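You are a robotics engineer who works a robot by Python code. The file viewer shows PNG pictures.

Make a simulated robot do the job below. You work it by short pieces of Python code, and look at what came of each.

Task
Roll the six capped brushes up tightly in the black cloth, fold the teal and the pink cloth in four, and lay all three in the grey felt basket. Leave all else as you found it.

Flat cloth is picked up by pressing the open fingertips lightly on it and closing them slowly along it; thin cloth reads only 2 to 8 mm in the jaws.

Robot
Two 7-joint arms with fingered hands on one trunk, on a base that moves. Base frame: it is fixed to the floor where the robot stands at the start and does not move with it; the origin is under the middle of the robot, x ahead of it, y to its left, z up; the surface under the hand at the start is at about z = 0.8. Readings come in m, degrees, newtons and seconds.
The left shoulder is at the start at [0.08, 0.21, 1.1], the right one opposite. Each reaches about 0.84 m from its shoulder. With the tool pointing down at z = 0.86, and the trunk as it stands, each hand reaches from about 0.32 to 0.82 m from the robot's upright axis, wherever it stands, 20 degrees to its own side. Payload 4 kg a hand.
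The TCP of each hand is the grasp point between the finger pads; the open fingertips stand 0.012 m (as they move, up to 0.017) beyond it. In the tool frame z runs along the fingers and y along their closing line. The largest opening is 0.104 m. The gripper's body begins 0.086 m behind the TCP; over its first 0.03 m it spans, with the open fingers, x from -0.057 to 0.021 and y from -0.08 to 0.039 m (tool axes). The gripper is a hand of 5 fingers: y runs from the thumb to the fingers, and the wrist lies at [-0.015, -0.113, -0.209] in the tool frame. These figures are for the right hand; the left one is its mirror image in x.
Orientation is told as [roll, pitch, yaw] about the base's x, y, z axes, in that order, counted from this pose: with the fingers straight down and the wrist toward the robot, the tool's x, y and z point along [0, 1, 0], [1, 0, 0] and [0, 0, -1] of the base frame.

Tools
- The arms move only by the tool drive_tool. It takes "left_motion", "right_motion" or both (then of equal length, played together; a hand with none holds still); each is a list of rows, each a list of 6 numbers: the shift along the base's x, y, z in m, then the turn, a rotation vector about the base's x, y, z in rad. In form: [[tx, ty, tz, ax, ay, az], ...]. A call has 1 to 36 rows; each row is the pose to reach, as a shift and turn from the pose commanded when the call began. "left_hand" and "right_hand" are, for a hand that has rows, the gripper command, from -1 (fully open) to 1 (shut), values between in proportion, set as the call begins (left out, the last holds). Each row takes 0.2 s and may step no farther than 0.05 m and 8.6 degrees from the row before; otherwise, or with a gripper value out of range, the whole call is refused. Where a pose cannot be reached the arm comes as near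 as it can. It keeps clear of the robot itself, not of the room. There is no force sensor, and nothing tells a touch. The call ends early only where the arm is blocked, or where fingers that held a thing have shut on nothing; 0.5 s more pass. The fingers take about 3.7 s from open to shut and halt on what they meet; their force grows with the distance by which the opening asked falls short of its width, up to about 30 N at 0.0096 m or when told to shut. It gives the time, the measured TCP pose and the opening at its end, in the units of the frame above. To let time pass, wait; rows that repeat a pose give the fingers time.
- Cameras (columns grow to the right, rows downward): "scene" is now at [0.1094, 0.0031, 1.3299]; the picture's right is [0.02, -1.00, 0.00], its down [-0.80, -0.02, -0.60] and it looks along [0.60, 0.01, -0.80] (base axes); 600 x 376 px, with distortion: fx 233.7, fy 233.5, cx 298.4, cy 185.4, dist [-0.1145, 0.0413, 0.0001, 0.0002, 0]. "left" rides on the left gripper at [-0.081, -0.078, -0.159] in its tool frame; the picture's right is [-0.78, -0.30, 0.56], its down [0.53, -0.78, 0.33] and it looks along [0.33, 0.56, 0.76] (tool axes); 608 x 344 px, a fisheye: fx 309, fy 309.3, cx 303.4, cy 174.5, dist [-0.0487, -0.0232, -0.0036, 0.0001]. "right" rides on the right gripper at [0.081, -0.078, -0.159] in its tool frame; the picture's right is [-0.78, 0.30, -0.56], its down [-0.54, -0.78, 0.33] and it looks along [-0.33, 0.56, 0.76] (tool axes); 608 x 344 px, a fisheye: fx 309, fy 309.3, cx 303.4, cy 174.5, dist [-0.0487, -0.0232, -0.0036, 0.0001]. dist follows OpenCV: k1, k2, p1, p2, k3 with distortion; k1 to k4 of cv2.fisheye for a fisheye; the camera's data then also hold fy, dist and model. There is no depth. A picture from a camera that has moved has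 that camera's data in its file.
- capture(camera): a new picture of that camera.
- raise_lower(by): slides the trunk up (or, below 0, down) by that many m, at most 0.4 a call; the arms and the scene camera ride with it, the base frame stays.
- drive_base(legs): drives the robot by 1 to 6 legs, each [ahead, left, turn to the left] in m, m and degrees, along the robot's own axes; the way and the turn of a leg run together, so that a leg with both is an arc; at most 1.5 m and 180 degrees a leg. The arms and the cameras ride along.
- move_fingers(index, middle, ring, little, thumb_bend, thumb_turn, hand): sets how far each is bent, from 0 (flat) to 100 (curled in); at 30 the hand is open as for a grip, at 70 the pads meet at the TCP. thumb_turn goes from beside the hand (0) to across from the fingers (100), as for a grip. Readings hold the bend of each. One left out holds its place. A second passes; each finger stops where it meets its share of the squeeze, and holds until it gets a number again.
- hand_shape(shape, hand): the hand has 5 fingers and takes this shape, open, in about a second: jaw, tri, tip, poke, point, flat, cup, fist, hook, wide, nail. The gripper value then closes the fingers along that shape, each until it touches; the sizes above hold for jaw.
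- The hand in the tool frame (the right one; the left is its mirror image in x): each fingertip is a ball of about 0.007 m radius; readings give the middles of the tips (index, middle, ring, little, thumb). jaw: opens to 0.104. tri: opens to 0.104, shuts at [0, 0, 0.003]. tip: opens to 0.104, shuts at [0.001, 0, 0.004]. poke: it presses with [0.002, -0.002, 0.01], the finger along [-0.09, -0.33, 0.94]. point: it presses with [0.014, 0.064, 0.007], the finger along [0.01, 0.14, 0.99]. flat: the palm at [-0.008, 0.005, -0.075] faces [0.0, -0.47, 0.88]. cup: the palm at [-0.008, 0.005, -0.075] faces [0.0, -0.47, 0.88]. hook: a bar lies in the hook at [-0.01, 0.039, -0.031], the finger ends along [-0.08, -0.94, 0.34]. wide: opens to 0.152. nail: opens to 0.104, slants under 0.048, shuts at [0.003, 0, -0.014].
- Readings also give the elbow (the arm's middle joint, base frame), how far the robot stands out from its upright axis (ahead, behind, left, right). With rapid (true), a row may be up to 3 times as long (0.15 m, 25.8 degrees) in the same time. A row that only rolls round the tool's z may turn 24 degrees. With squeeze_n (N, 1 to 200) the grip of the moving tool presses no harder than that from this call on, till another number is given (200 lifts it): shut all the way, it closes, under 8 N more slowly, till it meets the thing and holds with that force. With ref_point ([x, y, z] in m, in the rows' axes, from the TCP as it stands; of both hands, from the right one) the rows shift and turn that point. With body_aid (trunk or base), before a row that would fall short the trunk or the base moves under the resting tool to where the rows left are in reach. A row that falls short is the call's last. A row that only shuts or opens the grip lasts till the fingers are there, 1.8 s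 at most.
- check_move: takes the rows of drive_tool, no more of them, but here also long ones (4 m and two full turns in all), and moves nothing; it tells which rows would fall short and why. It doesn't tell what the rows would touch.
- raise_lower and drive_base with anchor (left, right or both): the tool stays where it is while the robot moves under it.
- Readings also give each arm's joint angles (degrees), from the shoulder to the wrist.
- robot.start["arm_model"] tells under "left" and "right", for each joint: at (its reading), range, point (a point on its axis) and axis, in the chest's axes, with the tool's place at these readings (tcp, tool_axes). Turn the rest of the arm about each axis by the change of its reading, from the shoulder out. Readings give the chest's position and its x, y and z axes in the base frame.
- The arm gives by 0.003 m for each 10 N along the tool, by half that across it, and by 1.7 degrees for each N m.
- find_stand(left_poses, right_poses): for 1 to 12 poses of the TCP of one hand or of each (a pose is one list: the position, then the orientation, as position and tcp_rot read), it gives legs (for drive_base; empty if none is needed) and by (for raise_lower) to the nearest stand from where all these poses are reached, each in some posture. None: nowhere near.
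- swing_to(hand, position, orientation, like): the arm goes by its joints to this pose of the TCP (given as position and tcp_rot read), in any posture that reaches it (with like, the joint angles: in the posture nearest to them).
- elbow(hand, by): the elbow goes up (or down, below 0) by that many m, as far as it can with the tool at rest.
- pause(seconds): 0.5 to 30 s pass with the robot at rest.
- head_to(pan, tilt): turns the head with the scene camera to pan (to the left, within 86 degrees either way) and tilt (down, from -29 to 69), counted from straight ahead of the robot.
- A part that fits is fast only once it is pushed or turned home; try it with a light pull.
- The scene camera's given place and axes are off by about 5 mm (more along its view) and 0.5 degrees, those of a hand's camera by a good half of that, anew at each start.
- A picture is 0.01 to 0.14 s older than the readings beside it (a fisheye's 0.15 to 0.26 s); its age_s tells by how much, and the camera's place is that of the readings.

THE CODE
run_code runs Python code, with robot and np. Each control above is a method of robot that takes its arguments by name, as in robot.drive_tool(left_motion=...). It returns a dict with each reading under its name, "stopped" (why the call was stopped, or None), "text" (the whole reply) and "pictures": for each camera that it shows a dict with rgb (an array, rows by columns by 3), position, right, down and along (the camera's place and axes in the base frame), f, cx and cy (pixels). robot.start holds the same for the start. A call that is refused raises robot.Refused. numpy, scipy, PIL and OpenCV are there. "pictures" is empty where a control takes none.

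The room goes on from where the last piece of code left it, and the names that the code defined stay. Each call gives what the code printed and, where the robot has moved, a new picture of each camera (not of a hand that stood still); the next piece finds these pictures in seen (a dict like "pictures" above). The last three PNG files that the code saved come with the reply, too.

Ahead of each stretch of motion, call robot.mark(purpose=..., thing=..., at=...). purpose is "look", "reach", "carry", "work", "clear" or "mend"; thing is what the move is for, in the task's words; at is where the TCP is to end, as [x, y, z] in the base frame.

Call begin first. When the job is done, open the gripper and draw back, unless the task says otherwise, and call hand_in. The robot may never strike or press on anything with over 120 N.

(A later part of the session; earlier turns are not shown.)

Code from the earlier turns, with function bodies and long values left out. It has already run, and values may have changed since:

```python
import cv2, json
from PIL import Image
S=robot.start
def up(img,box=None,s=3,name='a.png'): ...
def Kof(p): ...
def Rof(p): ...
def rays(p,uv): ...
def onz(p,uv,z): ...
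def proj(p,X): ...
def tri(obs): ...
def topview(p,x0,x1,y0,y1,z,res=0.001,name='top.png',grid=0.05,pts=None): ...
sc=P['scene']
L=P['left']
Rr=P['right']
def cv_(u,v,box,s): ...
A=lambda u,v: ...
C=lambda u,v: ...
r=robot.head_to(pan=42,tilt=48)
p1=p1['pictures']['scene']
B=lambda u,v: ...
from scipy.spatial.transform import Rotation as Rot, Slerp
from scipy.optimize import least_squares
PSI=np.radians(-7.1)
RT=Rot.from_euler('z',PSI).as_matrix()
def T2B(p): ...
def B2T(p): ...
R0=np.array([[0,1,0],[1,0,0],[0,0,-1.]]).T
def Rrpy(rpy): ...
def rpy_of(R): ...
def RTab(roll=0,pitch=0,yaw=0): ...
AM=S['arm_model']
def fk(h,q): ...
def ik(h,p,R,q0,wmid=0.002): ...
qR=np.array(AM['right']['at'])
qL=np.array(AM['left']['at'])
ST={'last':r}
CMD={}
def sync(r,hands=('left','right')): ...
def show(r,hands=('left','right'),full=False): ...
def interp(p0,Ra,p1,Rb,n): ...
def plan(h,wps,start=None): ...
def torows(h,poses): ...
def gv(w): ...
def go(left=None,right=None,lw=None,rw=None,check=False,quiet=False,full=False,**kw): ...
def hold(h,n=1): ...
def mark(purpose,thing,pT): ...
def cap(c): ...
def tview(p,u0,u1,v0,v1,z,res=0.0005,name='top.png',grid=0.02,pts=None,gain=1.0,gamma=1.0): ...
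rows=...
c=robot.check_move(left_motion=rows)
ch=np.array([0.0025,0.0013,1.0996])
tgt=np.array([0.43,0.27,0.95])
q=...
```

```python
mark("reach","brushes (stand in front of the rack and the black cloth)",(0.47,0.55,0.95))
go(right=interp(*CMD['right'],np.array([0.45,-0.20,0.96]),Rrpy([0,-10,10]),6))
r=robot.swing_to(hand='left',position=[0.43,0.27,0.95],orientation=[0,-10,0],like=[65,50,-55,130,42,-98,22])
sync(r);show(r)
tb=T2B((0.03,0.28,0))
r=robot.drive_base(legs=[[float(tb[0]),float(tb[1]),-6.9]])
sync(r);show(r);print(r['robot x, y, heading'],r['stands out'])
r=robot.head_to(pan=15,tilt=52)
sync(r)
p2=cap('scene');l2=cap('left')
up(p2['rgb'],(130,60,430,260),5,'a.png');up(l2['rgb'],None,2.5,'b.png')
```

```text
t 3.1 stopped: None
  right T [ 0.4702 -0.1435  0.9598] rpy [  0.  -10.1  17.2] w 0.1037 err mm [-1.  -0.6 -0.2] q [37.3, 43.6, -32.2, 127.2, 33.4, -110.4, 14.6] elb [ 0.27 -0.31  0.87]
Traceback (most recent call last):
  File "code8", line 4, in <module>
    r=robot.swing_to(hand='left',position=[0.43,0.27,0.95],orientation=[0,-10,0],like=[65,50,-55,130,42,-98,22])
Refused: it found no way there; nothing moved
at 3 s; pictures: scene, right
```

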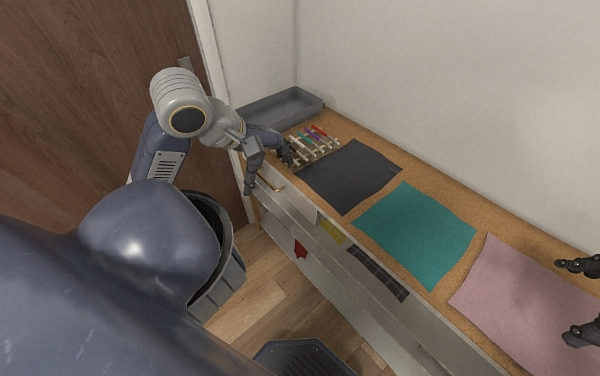

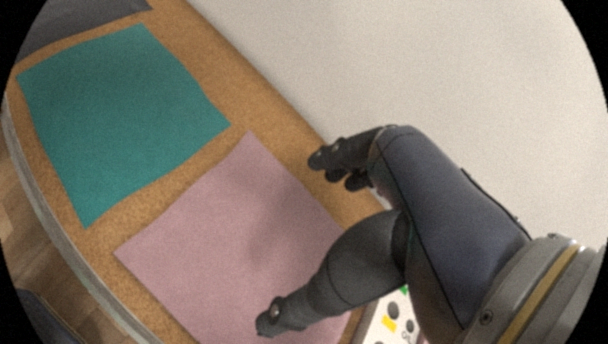

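```python
r=ST['last'];qL=np.array(r['left_joint angles']);ch=np.array(r['chest position'])
def ikw(h,p,R,q0,j1):
    rg=np.array(AM[h]['range'])
    def f(q):
        a,b,_=fk(h,q)
        return np.r_[(a-p)*10,Rot.from_matrix(b@R.T).as_rotvec()*2,0.002*(q[0]-j1)]
    s=least_squares(f,np.clip(q0,rg[:,0]+3.5,rg[:,1]-3.5),bounds=(rg[:,0]+3,rg[:,1]-3),max_nfev=40)
    a,b,pts=fk(h,s.x)
    return s.x,np.linalg.norm(a-p),np.degrees(Rot.from_matrix(b@R.T).magnitude()),pts
def evalswing(q):
    P_=np.array([fk('left',qL+(q-qL)*s)[0]+ch for s in np.linspace(0,1,13)])
    d=P_[-1]-P_[0];t=np.clip((P_-P_[0])@d/(d@d),0,1)
    dev=np.linalg.norm(P_-P_[0]-t[:,None]*d,axis=1).max()
    sink=min(P_[0,2],P_[-1,2])-P_[:,2].min()
    return dev,sink,P_
res=[]
for tgt in ([0.43,0.27,0.95],[0.45,0.27,0.90],[0.5,0.27,0.92],[0.45,0.35,0.92],[0.36,0.3,0.88]):
  for pit in (-10,-30,-50):
    for j1 in (10,30,50):
        q,e,ea,pts=ikw('left',np.array(tgt)-ch,Rrpy([0,pit,0]),np.array([j1,20,-20,120,15,-90,0.]),j1)
        if e<0.002 and ea<1:
            dev,sink,P_=evalswing(q);print(tgt,pit,q.round(0),'dev %.3f sink %.3f'%(dev,sink),'low at',P_[P_[:,2].argmin()].round(2))
```

```text
[0.43, 0.27, 0.95] -10 [  44.   37.  -25.  130.   29. -112.    8.] dev 0.228 sink 0.145 low at [0.24 0.21 0.8 ]
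[0.43, 0.27, 0.95] -10 [  45.   38.  -26.  130.   30. -112.    8.] dev 0.228 sink 0.144 low at [0.24 0.21 0.81]
[0.43, 0.27, 0.95] -10 [  50.   40.  -32.  130.   33. -110.   12.] dev 0.228 sink 0.140 low at [0.24 0.2  0.81]
[0.43, 0.27, 0.95] -30 [ 10.  12.  18. 140.  24. -88. -16.] dev 0.186 sink 0.137 low at [0.27 0.27 0.81]
[0.43, 0.27, 0.95] -30 [ 30.  11.  -3. 140.  25. -87. -12.] dev 0.205 sink 0.147 low at [0.26 0.25 0.8 ]
[0.43, 0.27, 0.95] -30 [ 50.  12. -24. 140.  26. -85.  -8.] dev 0.219 sink 0.152 low at [0.26 0.23 0.8 ]
[0.43, 0.27, 0.95] -50 [ 10. -17.  20. 139.  45. -43. -32.] dev 0.149 sink 0.117 low at [0.32 0.29 0.83]
[0.43, 0.27, 0.95] -50 [ 30. -16.   2. 139.  47. -47. -37.] dev 0.180 sink 0.136 low at [0.29 0.27 0.81]
[0.43, 0.27, 0.95] -50 [ 50. -16. -15. 139.  48. -51. -42.] dev 0.209 sink 0.152 low at [0.25 0.27 0.8 ]
[0.45, 0.27, 0.9] -10 [  10.   24.   10.  126.   11. -105.  -13.] dev 0.211 sink 0.125 low at [0.28 0.24 0.78]
[0.45, 0.27, 0.9] -10 [  30.   24.  -13.  126.   17. -103.   -5.] dev 0.223 sink 0.124 low at [0.25 0.23 0.78]
[0.45, 0.27, 0.9] -10 [ 50.  28. -35. 126.  24. -99.   4.] dev 0.228 sink 0.115 low at [0.24 0.23 0.79]
[0.45, 0.27, 0.9] -30 [ 10.   1.  14. 134.  24. -71. -18.] dev 0.176 sink 0.107 low at [0.3  0.28 0.79]
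[0.45, 0.27, 0.9] -30 [ 30.   1.  -6. 134.  24. -71. -18.] dev 0.202 sink 0.121 low at [0.29 0.26 0.78]
[0.45, 0.27, 0.9] -30 [ 50.   1. -26. 134.  24. -71. -18.] dev 0.223 sink 0.128 low at [0.25 0.25 0.77]
[0.45, 0.27, 0.9] -50 [ 10. -20.  15. 130.  51. -32. -42.] dev 0.141 sink 0.087 low at [0.35 0.28 0.81]
[0.45, 0.27, 0.9] -50 [ 30. -19.  -1. 130.  54. -37. -49.] dev 0.175 sink 0.107 low at [0.3  0.28 0.79]
[0.45, 0.27, 0.9] -50 [ 50. -20. -17. 130.  55. -43. -55.] dev 0.208 sink 0.124 low at [0.27 0.26 0.78]
[0.5, 0.27, 0.92] -10 [  10.   33.    7.  116.    9. -104.  -11.] dev 0.233 sink 0.154 low at [0.31 0.22 0.77]
[0.5, 0.27, 0.92] -10 [  30.   34.  -17.  116.   18. -101.   -0.] dev 0.240 sink 0.148 low at [0.28 0.21 0.77]
[0.5, 0.27, 0.92] -10 [ 50.  41. -42. 116.  29. -95.  13.] dev 0.236 sink 0.130 low at [0.27 0.2  0.79]
[0.5, 0.27, 0.92] -30 [ 10.  14.  10. 126.  18. -75. -15.] dev 0.200 sink 0.139 low at [0.32 0.26 0.78]
[0.5, 0.27, 0.92] -30 [ 30.  14. -12. 126.  19. -74. -10.] dev 0.220 sink 0.146 low at [0.28 0.26 0.77]
[0.5, 0.27, 0.92] -30 [ 50.  16. -34. 126.  20. -72.  -5.] dev 0.231 sink 0.149 low at [0.28 0.23 0.77]
[0.5, 0.27, 0.92] -50 [ 10.  -6.  11. 125.  36. -38. -30.] dev 0.167 sink 0.121 low at [0.35 0.29 0.8 ]
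[0.5, 0.27, 0.92] -50 [ 30.  -6.  -8. 125.  37. -39. -33.] dev 0.196 sink 0.139 low at [0.33 0.27 0.78]
[0.5, 0.27, 0.92] -50 [ 50.  -6. -26. 125.  38. -40. -35.] dev 0.221 sink 0.152 low at [0.31 0.25 0.77]
[0.45, 0.35, 0.92] -10 [  11.   35.   28.  119.   13. -112.  -31.] dev 0.216 sink 0.143 low at [0.29 0.26 0.78]
[0.45, 0.35, 0.92] -10 [  30.   32.    6.  119.   24. -109.  -20.] dev 0.226 sink 0.139 low at [0.26 0.25 0.78]
[0.45, 0.35, 0.92] -10 [  50.   33.  -18.  119.   33. -103.  -10.] dev 0.230 sink 0.130 low at [0.27 0.22 0.79]
[0.45, 0.35, 0.92] -30 [ 10.  16.  36. 126.  36. -87. -33.] dev 0.175 sink 0.113 low at [0.3  0.3  0.81]
[0.45, 0.35, 0.92] -30 [ 30.  14.  14. 126.  38. -84. -29.] dev 0.195 sink 0.123 low at [0.3  0.27 0.8 ]
[0.45, 0.35, 0.92] -30 [ 50.  13.  -8. 126.  40. -81. -25.] dev 0.211 sink 0.129 low at [0.27 0.26 0.79]
[0.45, 0.35, 0.92] -50 [ 10.  -6.  37. 124.  64. -53. -49.] dev 0.136 sink 0.085 low at [0.32 0.31 0.84]
[0.45, 0.35, 0.92] -50 [ 30.  -5.  18. 124.  64. -55. -51.] dev 0.166 sink 0.105 low at [0.31 0.3  0.82]
[0.45, 0.35, 0.92] -50 [ 50.  -5.  -1. 124.  64. -57. -51.] dev 0.193 sink 0.119 low at [0.3  0.28 0.8 ]
[0.36, 0.3, 0.88] -10 [  10.   11.   30.  139.   25. -108.  -25.] dev 0.148 sink 0.078 low at [0.24 0.28 0.8 ]
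[0.36, 0.3, 0.88] -10 [  30.    9.    9.  139.   27. -107.  -21.] dev 0.168 sink 0.086 low at [0.23 0.25 0.79]
[0.36, 0.3, 0.88] -10 [  50.    9.  -12.  139.   29. -105.  -18.] dev 0.184 sink 0.089 low at [0.21 0.25 0.79]
[0.36, 0.3, 0.88] -30 [ 10. -22.  36. 141.  52. -65. -33.] dev 0.111 sink 0.054 low at [0.28 0.3  0.83]
[0.36, 0.3, 0.88] -30 [ 30. -18.  20. 141.  51. -71. -38.] dev 0.143 sink 0.070 low at [0.26 0.28 0.81]
[0.36, 0.3, 0.88] -30 [ 50. -17.   3. 141.  50. -76. -42.] dev 0.172 sink 0.085 low at [0.22 0.27 0.8 ]
[0.36, 0.3, 0.88] -50 [ 10. -42.  30. 132.  98. -33. -78.] dev 0.078 sink 0.027 low at [0.3  0.28 0.85]
[0.36, 0.3, 0.88] -50 [ 30. -36.  21. 132.  91. -47. -76.] dev 0.121 sink 0.054 low at [0.27 0.28 0.83]
[0.36, 0.3, 0.88] -50 [ 50. -33.  10. 132.  86. -58. -77.] dev 0.162 sink 0.073 low at [0.25 0.26 0.81]
at 3 s; pictures: none, as the robot has not moved
```

```python
def chain(start,wps):
    out=[];p,R=start
    for p1,rp,n in wps:
        out+=interp(p,R,np.array(p1,float),Rrpy(rp),n);p,R=out[-1]
    return out
for mid,pit in (([0.46,0.30,0.94],-50),([0.42,0.30,0.92],-55),([0.5,0.25,0.95],-50),([0.45,0.33,0.96],-70),([0.42,0.2,0.92],-40),([0.40,0.27,0.90],-50)):
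    ps=chain(CMD['left'],[(mid,[0,pit,0],10),([0.55,0.27,0.92],[0,-20,0],8),([0.58,0.27,0.83],[0,0,0],5),([0.47,0.09,0.82],[0,45,0],8)])
    c=robot.check_move(left_motion=torows('left',ps));print(mid,pit,c['text'].split('\n')[0])
```

```text
[0.46, 0.3, 0.94] -50 every row is in reach
[0.42, 0.3, 0.92] -55 every row is in reach
[0.5, 0.25, 0.95] -50 every row is in reach
[0.45, 0.33, 0.96] -70 every row is in reach
[0.42, 0.2, 0.92] -40 left hand would fall short: row 4, 5, 6, 7, 8, 9, 10, 11, 12, 13, 17, 18, 19, 20, 21, 22, 23, 24, 25, 26, 27, 28, 29, 30, 31 (row 4: the arm would meet the robot's body; short by 0.009 m and 2.0 degrees; another posture of the arm reaches the last pose; with body_aid the robot looks for a place from which the rows are in reach)
[0.4, 0.27, 0.9] -50 left hand would fall short: row 4, 5, 6, 7, 8, 9, 10, 11, 12, 13, 18, 19, 20, 21, 22, 23, 24, 25, 26, 27, 28, 29, 30, 31 (row 4: the arm would meet the robot's body; short by 0.005 m and 2.0 degrees; another posture of the arm reaches the last pose; with body_aid the robot looks for a place from which the rows are in reach)
at 3 s; pictures: scene
```

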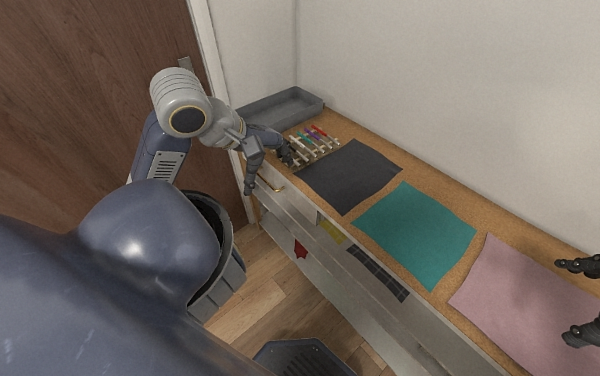

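```python
ps=chain(CMD['left'],[([0.48,0.29,0.95],[0,-50,0],9),([0.50,0.27,0.94],[0,-20,0],6)])
ps2=ps+chain(ps[-1],[([0.41,0.27,0.83],[0,0,0],5),([0.58,0.27,0.83],[0,0,0],5),([0.47,0.09,0.82],[0,45,0],8)])
c=robot.check_move(left_motion=torows('left',ps2));t=c['text'].split('\n')[0];print(t)
if t.startswith('every'):
    r=go(left=ps)
    if not r['stopped']:
        r=robot.drive_base(legs=[[float(T2B((0.03,0.28,0))[0]),float(T2B((0.03,0.28,0))[1]),-6.9]])
        sync(r);show(r);print(r['robot x, y, heading'],r['stands out'])
        r=robot.head_to(pan=15,tilt=52)
        sync(r)
        p2=cap('scene');l2=cap('left')
        up(p2['rgb'],(130,60,430,260),5,'a.png');up(l2['rgb'],None,2.5,'b.png')
```

```text
every row is in reach
t 6.7 stopped: None
  left T [0.4629 0.3287 0.9405] rpy [  0.1 -20.2   7.1] w 0.1037 err mm [ 0.1 -1.   0.5] q [-25.1, 39.6, 49.8, 123.2, -2.6, -97.7, -33.8] elb [0.22 0.15 0.86]
t 9.2 stopped: None
  left T [0.5435 0.5515 0.9397] rpy [  0.1 -20.2   0.5] w 0.1037 err mm [0. 0. 0.] q [-25.2, 39.4, 50.0, 123.3, -2.5, -97.6, -33.8] elb [0.28 0.4  0.86]
  right T [0.4973 0.0815 0.9596] rpy [ 0.  -9.9 10.5] w 0.1037 err mm [0. 0. 0.] q [37.1, 43.9, -32.2, 127.2, 33.3, -110.7, 14.8] elb [ 0.28 -0.06  0.87]
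[0.0835, 0.2716, -6.7] [0.57, 0.27, 0.33, 0.4]
at 10 s; pictures: scene, right, left, a.png, b.png
```

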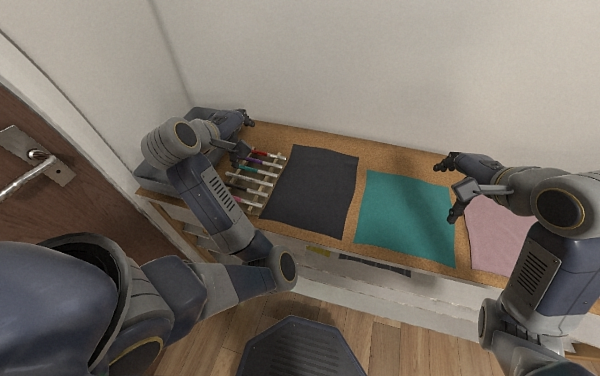

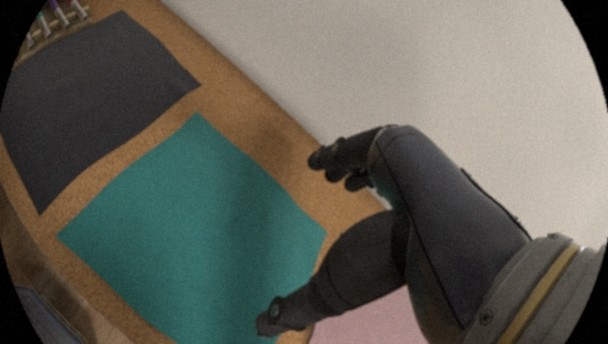

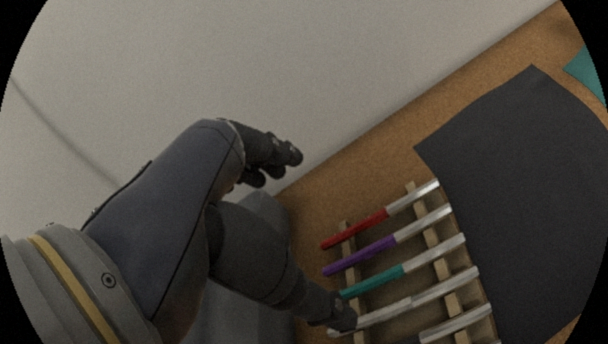

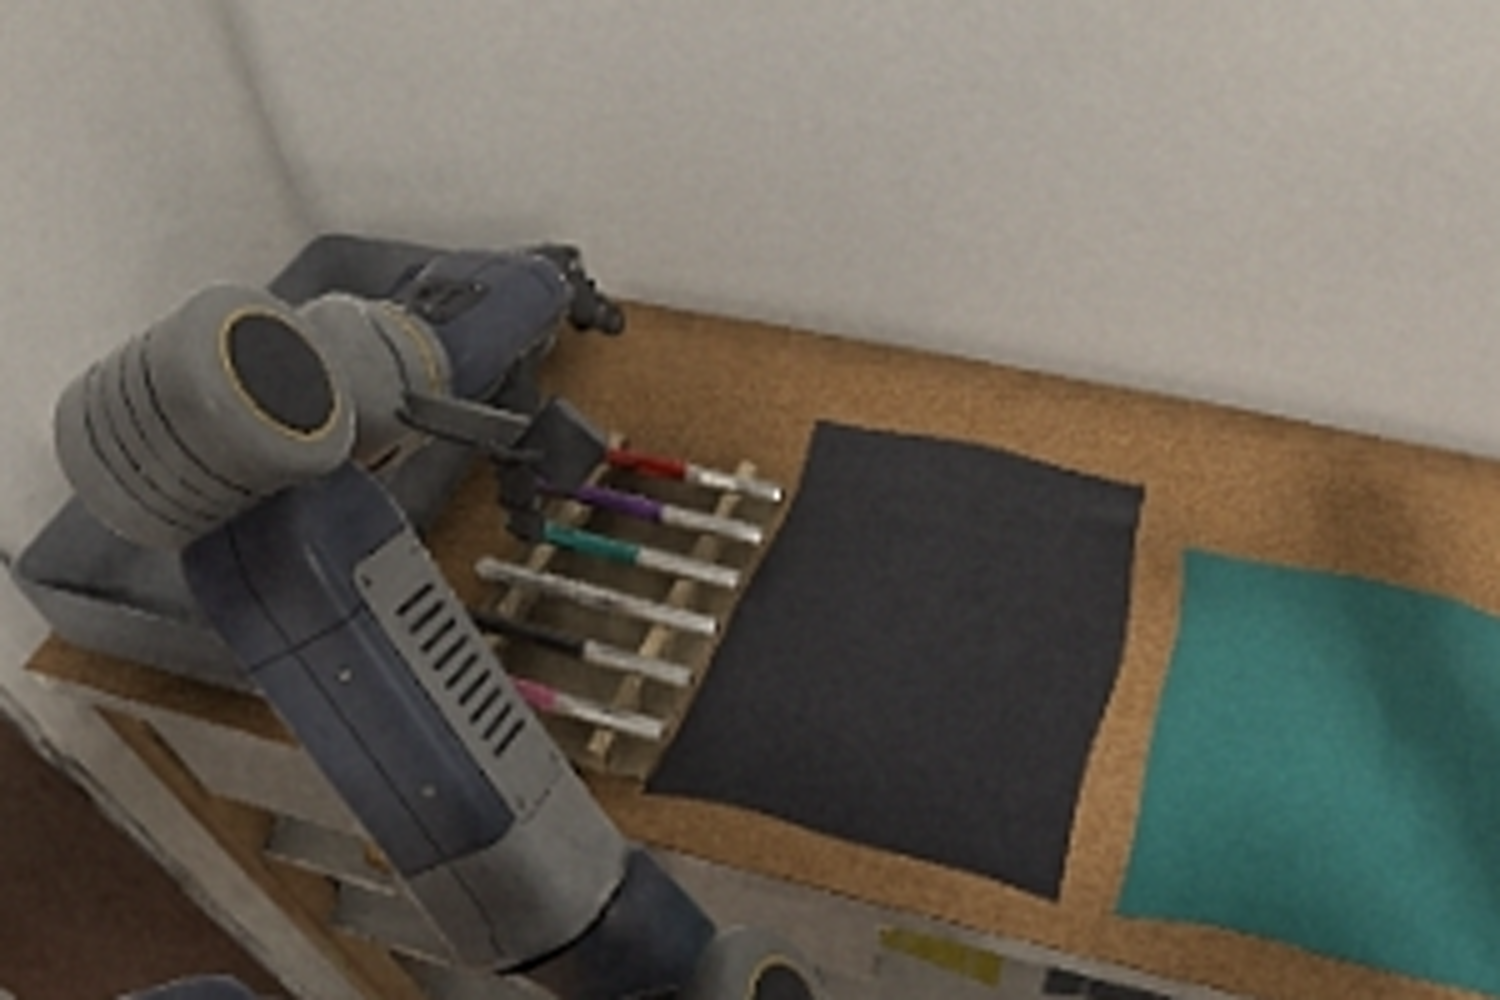

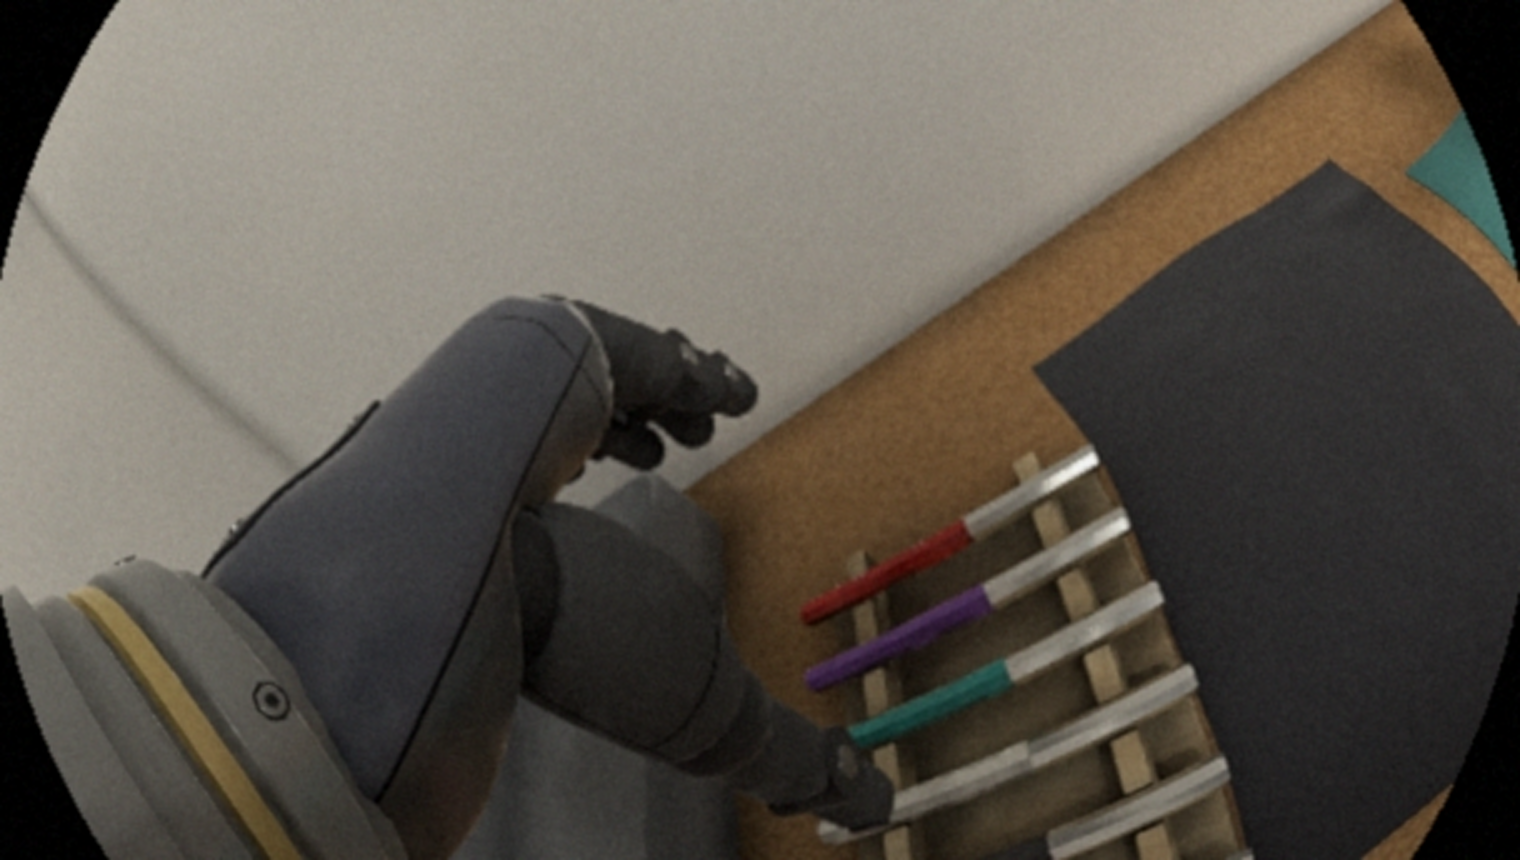

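```python
r2=seen['right']
PICS={'sc':(sc,'scene',0),'L':(L,'left',0),'Rr':(Rr,'right',0),'p1':(p1,'scene',0),'p2':(p2,'scene',1),'l2':(l2,'left',1),'r2':(r2,'right',1)}
corn={'bFL':(0.7778,0.3852),'bFR':(0.742,0.1641),'bNR':(0.4471,0.2098),'bNL':(0.4804,0.4309),'tFL':(0.6927,0.1408),'tNL':(0.4435,0.1806),'tFR':(0.657,-0.102),'tNR':(0.4063,-0.0643),'pFL':(0.67,-0.13),'pNL':(0.41,-0.105)}
def sheet(items,name,half=9,s=9,cols=10):
    tiles=[]
    for lab,img,(u,v) in items:
        iu,iv=int(round(u)),int(round(v))
        t=cv2.getRectSubPix(img,(2*half+1,2*half+1),(iu,iv))
        t=np.clip(t*1.3,0,255).astype(np.uint8)
        t=cv2.resize(t,None,fx=s,fy=s,interpolation=cv2.INTER_CUBIC)
        c=(int((u-iu+half+0.5)*s),int((v-iv+half+0.5)*s))
        cv2.drawMarker(t,c,(255,255,0),cv2.MARKER_CROSS,9,1);cv2.putText(t,lab,(2,12),0,0.42,(255,255,255),1)
        tiles.append(t)
    while len(tiles)%cols: tiles.append(np.zeros_like(tiles[0]))
    Image.fromarray(np.vstack([np.hstack(tiles[i:i+cols]) for i in range(0,len(tiles),cols)])).save(name)
from scipy.ndimage import map_coordinates, gaussian_filter
dirs={'FL':(-1,-1),'FR':(-1,1),'NR':(1,1),'NL':(1,-1)}
def find_corner(p,key,guess,z=0.798,L_=0.035):
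    # fit the two edges next to a corner in the table plane
    su,sv=dirs[key[1:]];c=B2T(np.r_[guess,z])
    img=gaussian_filter(p['rgb'].astype(float),(0.6,0.6,0))
    def samp(PT):
        uv=proj(p,T2B(PT));return np.stack([map_coordinates(img[...,k],[uv[:,1],uv[:,0]],order=1,mode='constant',cval=np.nan) for k in range(3)],1)
    for it in range(3):
        lines=[]
        for al,nr in ((np.array([su,0,0.]),np.array([0,sv,0.])),(np.array([0,sv,0.]),np.array([su,0,0.]))):
            ts=np.linspace(0.010,L_,12);o=np.linspace(-0.012,0.012,49);es=[]
            for t in ts:
                v=samp(c+al*t+o[:,None]*nr)
                if np.isnan(v).any(): return None
                a=v[:6].mean(0);b=v[-6:].mean(0);f=(v-a)@(b-a)/((b-a)@(b-a)+1e-9)
                if np.linalg.norm(b-a)<18: return None
                k=np.argmax(f>0.5);es.append(o[k-1]+(0.5-f[k-1])/(f[k]-f[k-1]+1e-9)*0.0005)
            co=np.polyfit(ts,es,1)
            if np.std(np.polyval(co,ts)-es)>0.0012 and it==2: return None
            lines.append(co[1]*nr)
        c=c+lines[0]+lines[1]
    return proj(p,T2B(c))[0]
OBS=[]
for n,(p,camn,st) in PICS.items():
    for k,g in corn.items():
        uv=find_corner(p,k,g)
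        if uv is not None: OBS.append((n,k,uv))
sheet([(n+' '+k,PICS[n][0]['rgb'],uv) for n,k,uv in OBS],'a.png')
print(len(OBS))
```

```text
45
at 10 s; pictures: a.png
```

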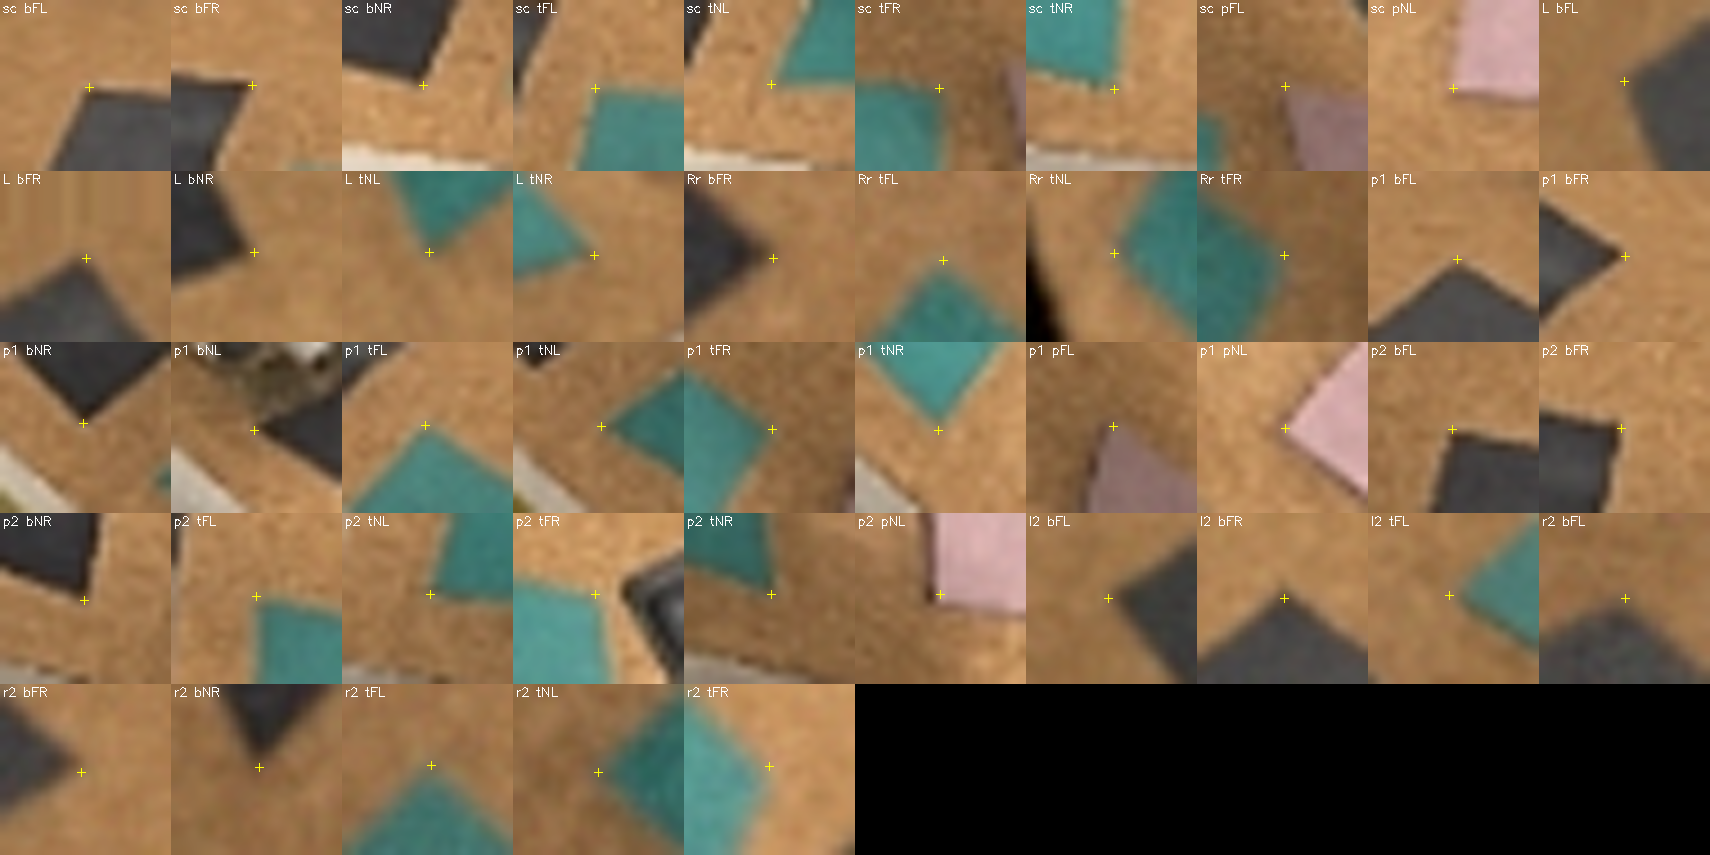

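```python
def corr(p,x,base=None):
    q=dict(p);R=Rof(p);pos=p['position']+R@x[:3];R=R@Rot.from_rotvec(x[3:6]).as_matrix()
    if base is not None:
        Rz=Rot.from_euler('z',base[2]).as_matrix();c=np.array([0.0835,0.2716,0])
        pos=Rz@(pos-c)+c+np.r_[base[:2],0];R=Rz@R
    q['position']=pos;q['right'],q['down'],q['along']=R.T;return q
keys=list(corn);cn=['scene','left','right']
def unpack(x): return {c:x[6*i:6*i+6] for i,c in enumerate(cn)},x[18:21],x[21],x[22:].reshape(-1,2)
def resid(x,sb=(0.004,0.004,0.003)):
    cams,b,z,XY=unpack(x);out=[]
    b0=-b
    Q={n:corr(p,cams[c],b0 if st==0 else None) for n,(p,c,st) in PICS.items()}
    for n,k,uv in OBS:
        out+=list((proj(Q[n],np.r_[XY[keys.index(k)],z])[0]-uv)/0.4)
    out+=list(cams['scene']/np.array([.004,.004,.006,.007,.007,.007]))
    for c in('left','right'): out+=list(cams[c]/np.array([.002,.002,.003,.004,.004,.004]))
    out+=list(b/np.array(sb))
    return np.array(out)
x0=np.r_[np.zeros(21),0.798,np.array([corn[k] for k in keys]).ravel()]
s=least_squares(resid,x0,loss='soft_l1',x_scale=0.01)
cams,b,z,XY=unpack(s.x);print(cams,b,z);print('rms px',np.sqrt(np.mean((resid(s.x)[:2*len(OBS)]*0.4)**2)))
cov=np.linalg.inv(s.jac.T@s.jac);print(np.sqrt(np.diag(cov))[:22])
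for k,xy in zip(keys,XY):print(k,B2T(np.r_[xy,z]))
CAL=cams
def cap(c): return corr(robot.capture(camera=c)['pictures'][c],CAL[c])
l2c=corr(l2,CAL['left']);p2c=corr(p2,CAL['scene'])
rr=ST['last']
def tipsB(r,h): return np.array(r[h+'_position'])+np.array(r[h+'_fingertips'])@Rrpy(r[h+'_tcp_rot']).T
def draw(p,pts,box=None,s=3,name='a.png',gain=1.0,gamma=1.0,rad=None):
    img=(np.clip(p['rgb']/255.*gain,0,1)**gamma*255).astype(np.uint8);box=box or (0,0,img.shape[1],img.shape[0])
    a=cv2.resize(img[box[1]:box[3],box[0]:box[2]],None,fx=s,fy=s,interpolation=cv2.INTER_CUBIC)
    if pts is not None:
      for X,(u,v) in zip(pts,proj(p,pts)):
        c=(int((u-box[0]+.5)*s),int((v-box[1]+.5)*s));cv2.drawMarker(a,c,(255,255,0),cv2.MARKER_CROSS,7,1)
        if rad: cv2.circle(a,c,int(rad/np.linalg.norm(X-p['position'])*p['f']*s),(0,255,255),1)
    if name: Image.fromarray(a).save(name)
    return a
draw(l2c,tipsB(rr,'left'),(220,110,520,344),5,'a.png',gain=1.5,rad=0.007)
draw(corr(r2,CAL['right']),tipsB(rr,'right'),(220,110,420,344),4,'b.png',gain=1.5,rad=0.007)
```

```text
{'scene': array([ 0.0026, -0.0057,  0.0014, -0.0077, -0.0024,  0.0123]), 'left': array([0.0007, 0.0007, 0.0037, 0.0007, 0.0032, 0.015 ]), 'right': array([-0.0043,  0.0001,  0.0022,  0.0007, -0.0009, -0.0015])} [ 0.0003  0.0003 -0.0008] 0.7986034813581033
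rms px 0.21597780046178394
[0.0021 0.003  0.0018 0.0033 0.0025 0.0019 0.0015 0.0017 0.0018 0.0028 0.0026 0.0033 0.0021 0.0013 0.0015 0.0024 0.0033 0.0024 0.0006 0.0009 0.0016 0.0021]
bFL [0.718  0.4716 0.7986]
bFR [0.7107 0.2521 0.7986]
bNR [0.415  0.2634 0.7986]
bNL [0.4201 0.4835 0.7986]
tFL [0.6663 0.2252 0.7986]
tNL [0.4155 0.2357 0.7986]
tFR [ 0.6594 -0.0212  0.7986]
tNR [ 0.4077 -0.0128  0.7986]
pFL [ 0.6776 -0.0456  0.7986]
pNL [ 0.4187 -0.0509  0.7986]
at 10 s; pictures: a.png, b.png
```

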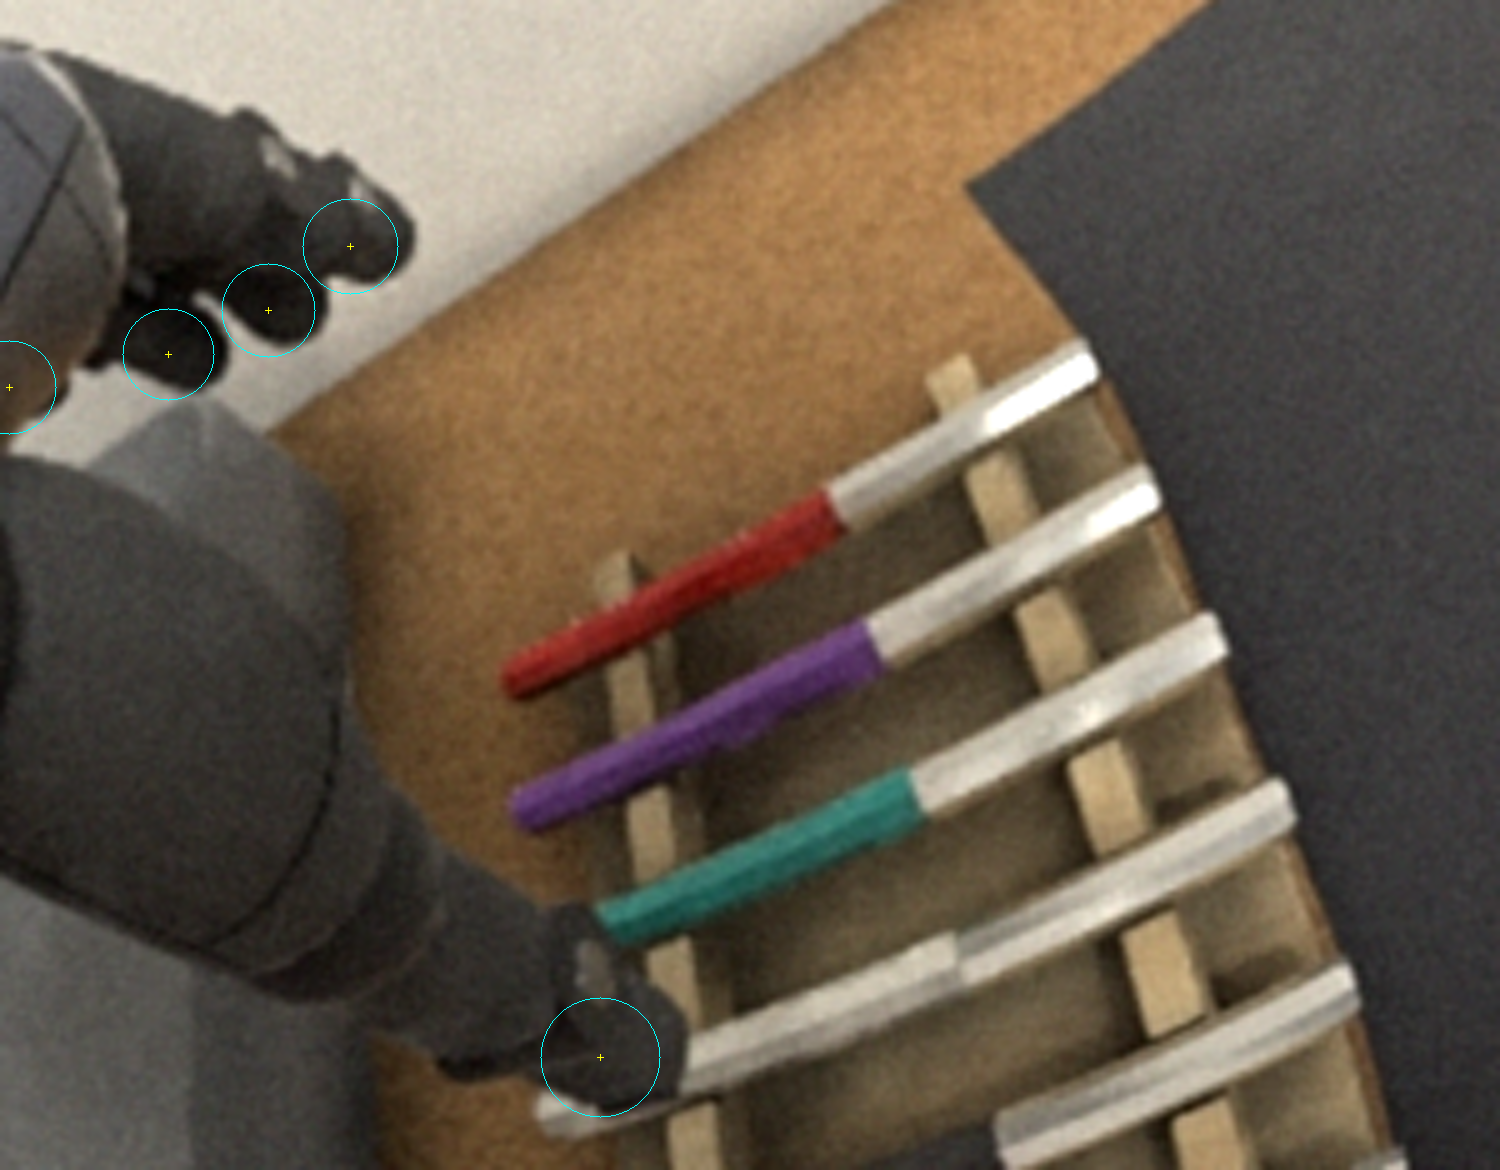

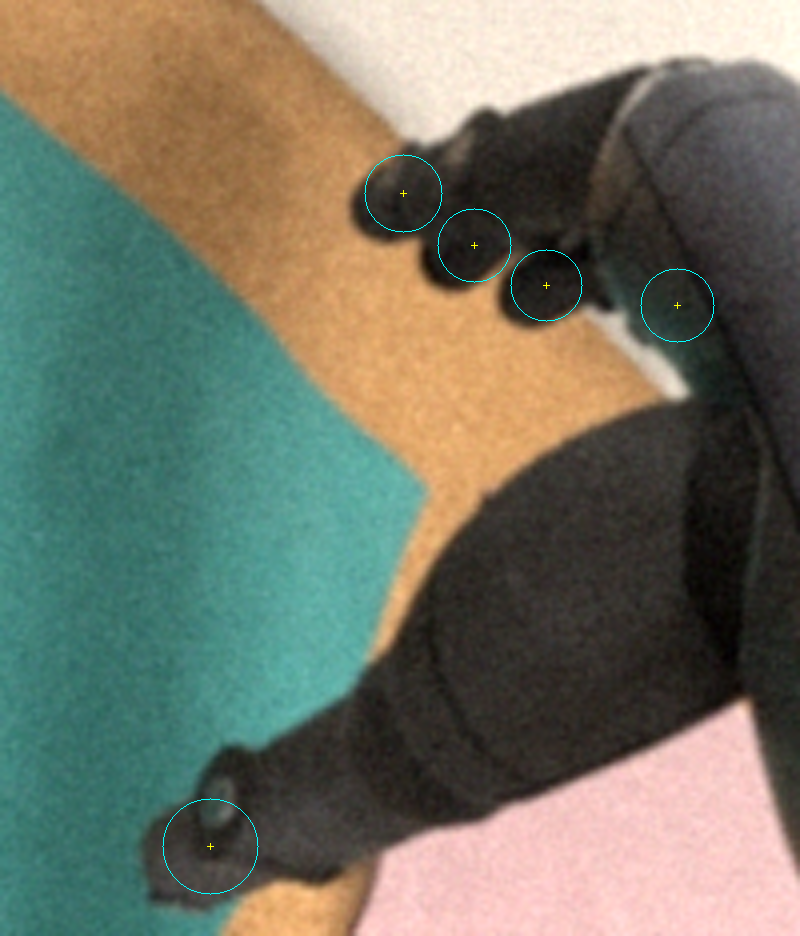

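```python
D=lambda u,v:cv_(u,v,(220,110),5);E=lambda u,v:cv_(u,v,(130,60),5)
scc=corr(sc,CAL['scene']);p1c=corr(p1,CAL['scene']);Lc=corr(L,CAL['left'])
d={'red joint':[(l2c,D(838,506)),(p2c,E(685,470)),(scc,A(846,293))],
'red cap':[(l2c,D(1090,358)),(p2c,E(781,494)),(scc,A(932,303))],
'red end':[(l2c,D(507,683)),(scc,A(738,283))],
'purple joint':[(l2c,D(876,643)),(p2c,E(661,514)),(scc,A(818,327))],
'purple cap':[(l2c,D(1152,487)),(p2c,E(759,537)),(scc,A(903,341))],
'purple end':[(l2c,D(516,814)),(scc,A(709,318))],
'teal joint':[(l2c,D(917,793)),(p2c,E(637,552)),(scc,A(788,367))],
'teal cap':[(l2c,D(1219,636)),(p2c,E(738,578)),(scc,A(878,380))],
'white cap':[(l2c,D(1288,803)),(p2c,E(715,626)),(scc,A(848,423))],
'white end':[(l2c,D(542,1118)),(p2c,E(478,567)),(scc,A(642,394))],
'black joint':[(l2c,D(1003,1140)),(p2c,E(585,650)),(scc,A(725,454))],
'black cap':[(l2c,D(1352,986)),(p2c,E(690,677)),(scc,A(817,467))],
'pink joint':[(p2c,E(552,702)),(scc,A(692,500))],
'pink cap':[(p2c,E(662,730)),(scc,A(787,514))],
'rail R far top':[(l2c,D(945,362)),(p2c,E(747,463)),(scc,A(905,281))],
}
for k,o in d.items():
    X,e=tri(o);print(k,B2T(X),np.round(e,4))
tview(l2c,0.40,0.70,0.44,0.68,0.822,0.00025,'a.png',0.02,gain=1.4)
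tview(p2c,0.40,0.70,0.44,0.68,0.822,0.00025,'b.png',0.02,gain=1.2)
```

```text
red joint [0.6269 0.5285 0.8246] [0.0012 0.0017 0.0006]
red cap [0.6284 0.4676 0.8187] [0.0008 0.0014 0.0008]
red end [0.6284 0.6111 0.8264] [0.0012 0.0012]
purple joint [0.5912 0.5308 0.8245] [0.0007 0.002  0.0017]
purple cap [0.5905 0.4699 0.8203] [0.0006 0.0011 0.0005]
purple end [0.5968 0.6165 0.8231] [0.0013 0.0013]
teal joint [0.5563 0.5329 0.8253] [0.0009 0.0012 0.0005]
teal cap [0.5566 0.472  0.8192] [0.001  0.0012 0.0008]
white cap [0.5199 0.4738 0.8199] [0.0005 0.0008 0.0005]
white end [0.5263 0.623  0.8219] [0.0021 0.0007 0.0016]
black joint [0.4864 0.5379 0.8217] [0.0023 0.0007 0.0017]
black cap [0.4839 0.4759 0.8203] [0.0002 0.0003 0.0002]
pink joint [0.4505 0.5427 0.8196] [0.0002 0.0002]
pink cap [0.451  0.4806 0.8159] [0.0001 0.0001]
rail R far top [0.6463 0.495  0.8214] [0.0013 0.0015 0.0009]
at 10 s; pictures: a.png, b.png
```

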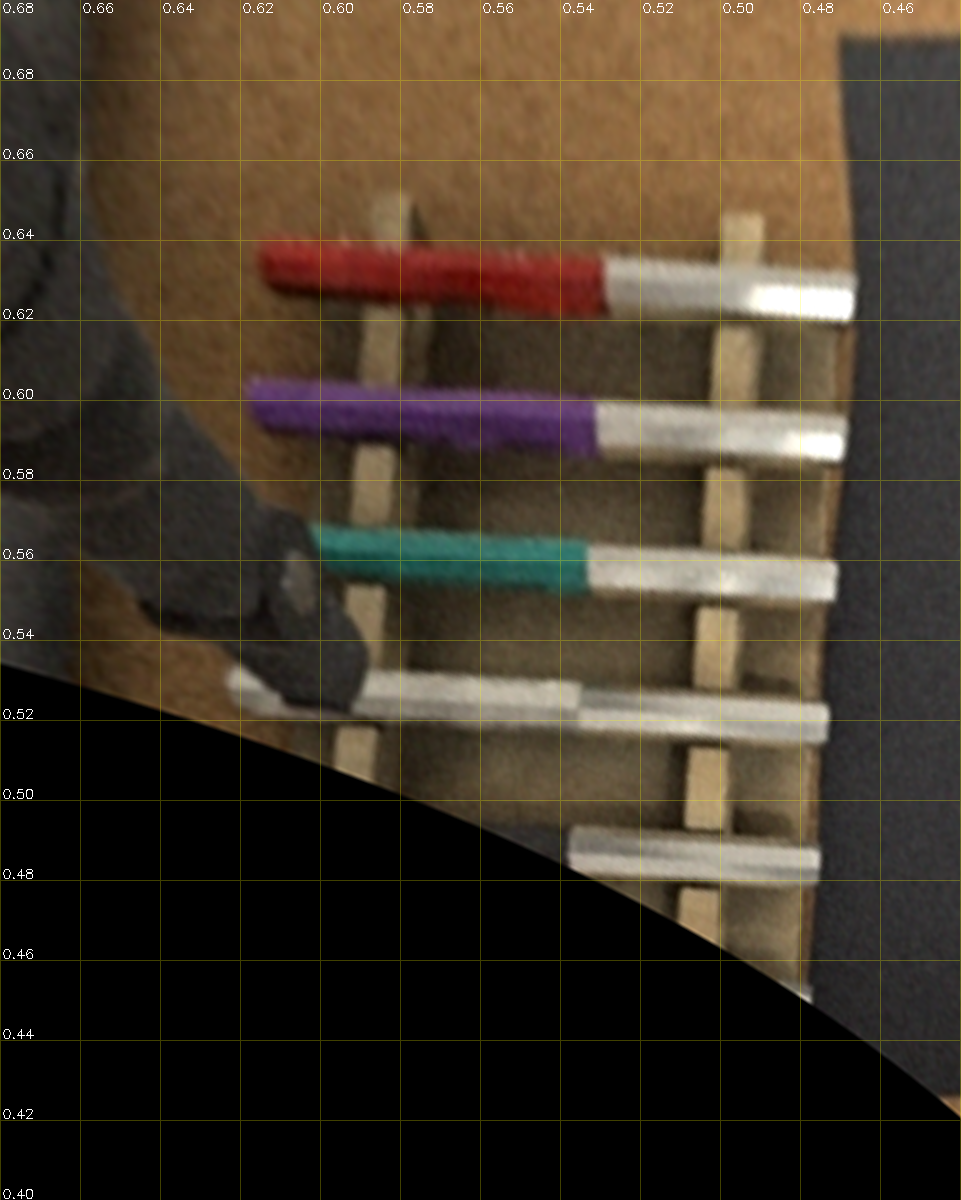

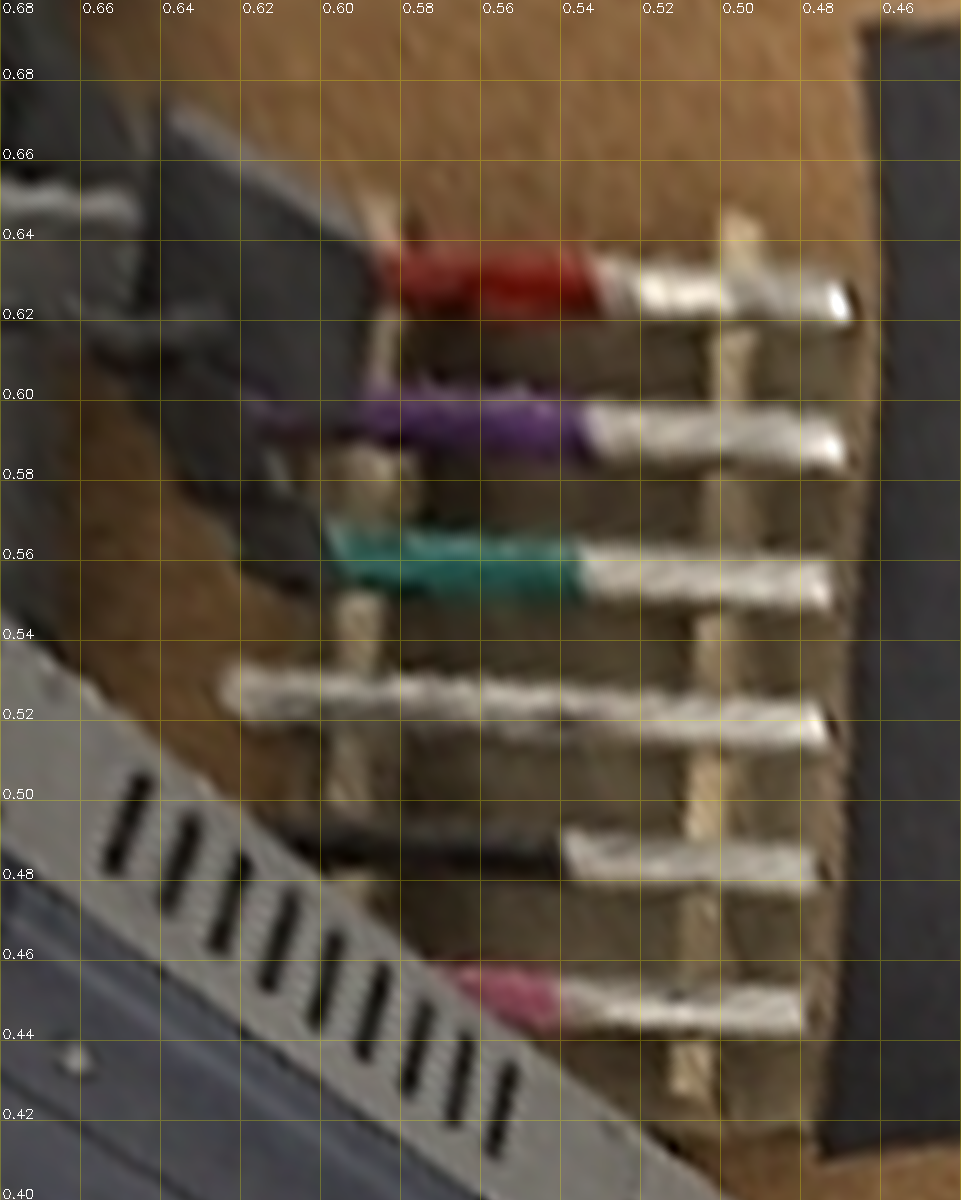

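```python
def onv(p,uv,v):
    d=B2T(rays(p,uv));o=B2T(p['position']);t=(v-o[1])/d[:,1];return o+d*t[:,None]
print('plate',onv(p2c,[(35,156),(10,130),(72,178)],0.932),'lever',onv(p2c,[(52,160),(0,197)],0.88))
print('plate p1',onv(p1c,[B(460,150)],0.932))
r=ST['last']
def chest(r): return np.array(r['chest position']),np.array(r['chest axes']).T
cp,cR=chest(r);print(cp,cR)
def ikT(h,pT,rp,q0,j1=None):
    p=(T2B(pT)-cp)@cR;R=cR.T@RTab(*rp)
    q,e,ea,pts=ik(h,p,R,np.array(q0,float)) if j1 is None else ikw(h,p,R,np.array(q0,float),j1)
    return q,e,ea,B2T(pts@cR.T+cp)
qL=np.array(r['left_joint angles'])
for pT in ((0.453,0.55,0.89),(0.63,0.537,0.89)):
  for j1 in (20,35,50,60):
    q,e,ea,pts=ikT('left',pT,(0,0,-2.5),[j1,35,-25,120,25,-100,0],j1)
    P_=np.array([B2T(cR@fk('left',qL+(q-qL)*s)[0]+cp) for s in np.linspace(0,1,11)])
    print(pT,q.round(0),round(e,4),'elbow',pts[3].round(2),'lowest',P_[P_[:,2].argmin()].round(3))
```

```text
plate [[0.3306 0.932  1.0109]
 [0.3433 0.932  1.0689]
 [0.3402 0.932  0.9251]] lever [[0.3289 0.88   1.0138]
 [0.2327 0.88   1.0136]]
plate p1 [[0.3344 0.932  1.0654]]
[0.0825 0.2701 1.0996] [[ 0.9933  0.1152  0.0024]
 [-0.1152  0.9933 -0.0001]
 [-0.0024 -0.0002  1.    ]]
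(0.453, 0.55, 0.89) [  49.   30.  -32.  127.   29. -112.    3.] 0.0009 elbow [0.2  0.6  0.83] lowest [0.454 0.55  0.889]
(0.453, 0.55, 0.89) [  50.   30.  -33.  127.   29. -112.    3.] 0.0004 elbow [0.2  0.6  0.83] lowest [0.453 0.55  0.89 ]
(0.453, 0.55, 0.89) [  51.   31.  -34.  127.   30. -112.    4.] 0.0 elbow [0.2  0.6  0.83] lowest [0.453 0.55  0.89 ]
(0.453, 0.55, 0.89) [  60.   35.  -45.  127.   35. -108.   10.] 0.0 elbow [0.19 0.63 0.85] lowest [0.453 0.55  0.89 ]
(0.63, 0.537, 0.89) [ 20.  46. -15.  89.  16. -97.  -1.] 0.0 elbow [0.31 0.56 0.88] lowest [0.63  0.537 0.89 ]
(0.63, 0.537, 0.89) [ 35.  52. -38.  89.  30. -92.  10.] 0.0 elbow [0.3  0.63 0.9 ] lowest [0.63  0.537 0.89 ]
(0.63, 0.537, 0.89) [ 50.  69. -68.  89.  51. -77.  27.] 0.0 elbow [0.29 0.71 0.99] lowest [0.63  0.537 0.89 ]
(0.63, 0.537, 0.89) [ 53.  80. -80.  89.  60. -68.  34.] 0.0002 elbow [0.28 0.74 1.05] lowest [0.63  0.537 0.89 ]
at 10 s; pictures: none, as the robot has not moved
```

```python
YW=-2.5
mark("reach","pink brush",(0.4525,0.551,0.825))
r=robot.raise_lower(by=0.06);sync(r);ST['last']=r;cp,cR=chest(r)
q,e,ea,pts=ikT('left',(0.46,0.551,0.94),(0,-5,YW),[60,35,-45,125,35,-100,10],62);print(q.round(0),e,pts[3])
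r=robot.swing_to(hand='left',position=[float(x) for x in T2B((0.46,0.551,0.94))],orientation=[float(x) for x in rpy_of(RTab(0,-5,YW))],like=[float(x) for x in q])
sync(r);show(r)
r=go(left=plan('left',[((0.4525,0.551,0.855),(0,0,YW),0.008)]),lw=0.028,full=True)
l3=cap('left');p3=cap('scene')
draw(l3,tipsB(r,'left'),(150,100,520,344),4,'a.png',gain=1.5,rad=0.007)
tview(l3,0.40,0.70,0.44,0.68,0.822,0.00025,'b.png',0.02,gain=1.4)
```

```text
[  62.   27.  -45.  129.   30. -102.    3.] 4.335559509131367e-16 [0.1686 0.6035 0.8865]
t 16.3 stopped: None
  left T [0.46   0.5508 0.9398] rpy [-0.  -4.9 -2.7] w 0.1037 err mm [0. 0. 0.] q [77.7, 39.8, -66.0, 129.3, 39.1, -93.5, 15.9] elb [0.14 0.67 0.92]
  right T [0.4972 0.0818 1.0196] rpy [ 0.  -9.9 10.5] w 0.1037 err mm [0. 0. 0.] q [37.0, 43.8, -32.2, 127.1, 33.2, -110.7, 14.8] elb [ 0.28 -0.06  0.93]
t 18.9 stopped: None
  left T [0.4525 0.5514 0.8556] rpy [ 0.2 -0.2 -2.4] w 0.0261 err mm [0.  0.4 0.6] q [92.4, 26.2, -84.2, 123.9, 27.3, -85.4, 5.4] elb [0.1  0.62 0.89]
    tips [[-0.0055, 0.0208, 0.004], [0.0112, 0.0203, 0.004], [0.027, 0.0216, 0.0002], [0.0428, 0.024, -0.0121], [-0.0004, -0.0216, 0.003]] [59.0, 59.0, 59.0, 59.0, 60.0, 100.0]
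at 19 s; pictures: scene, right, left, a.png, b.png
```

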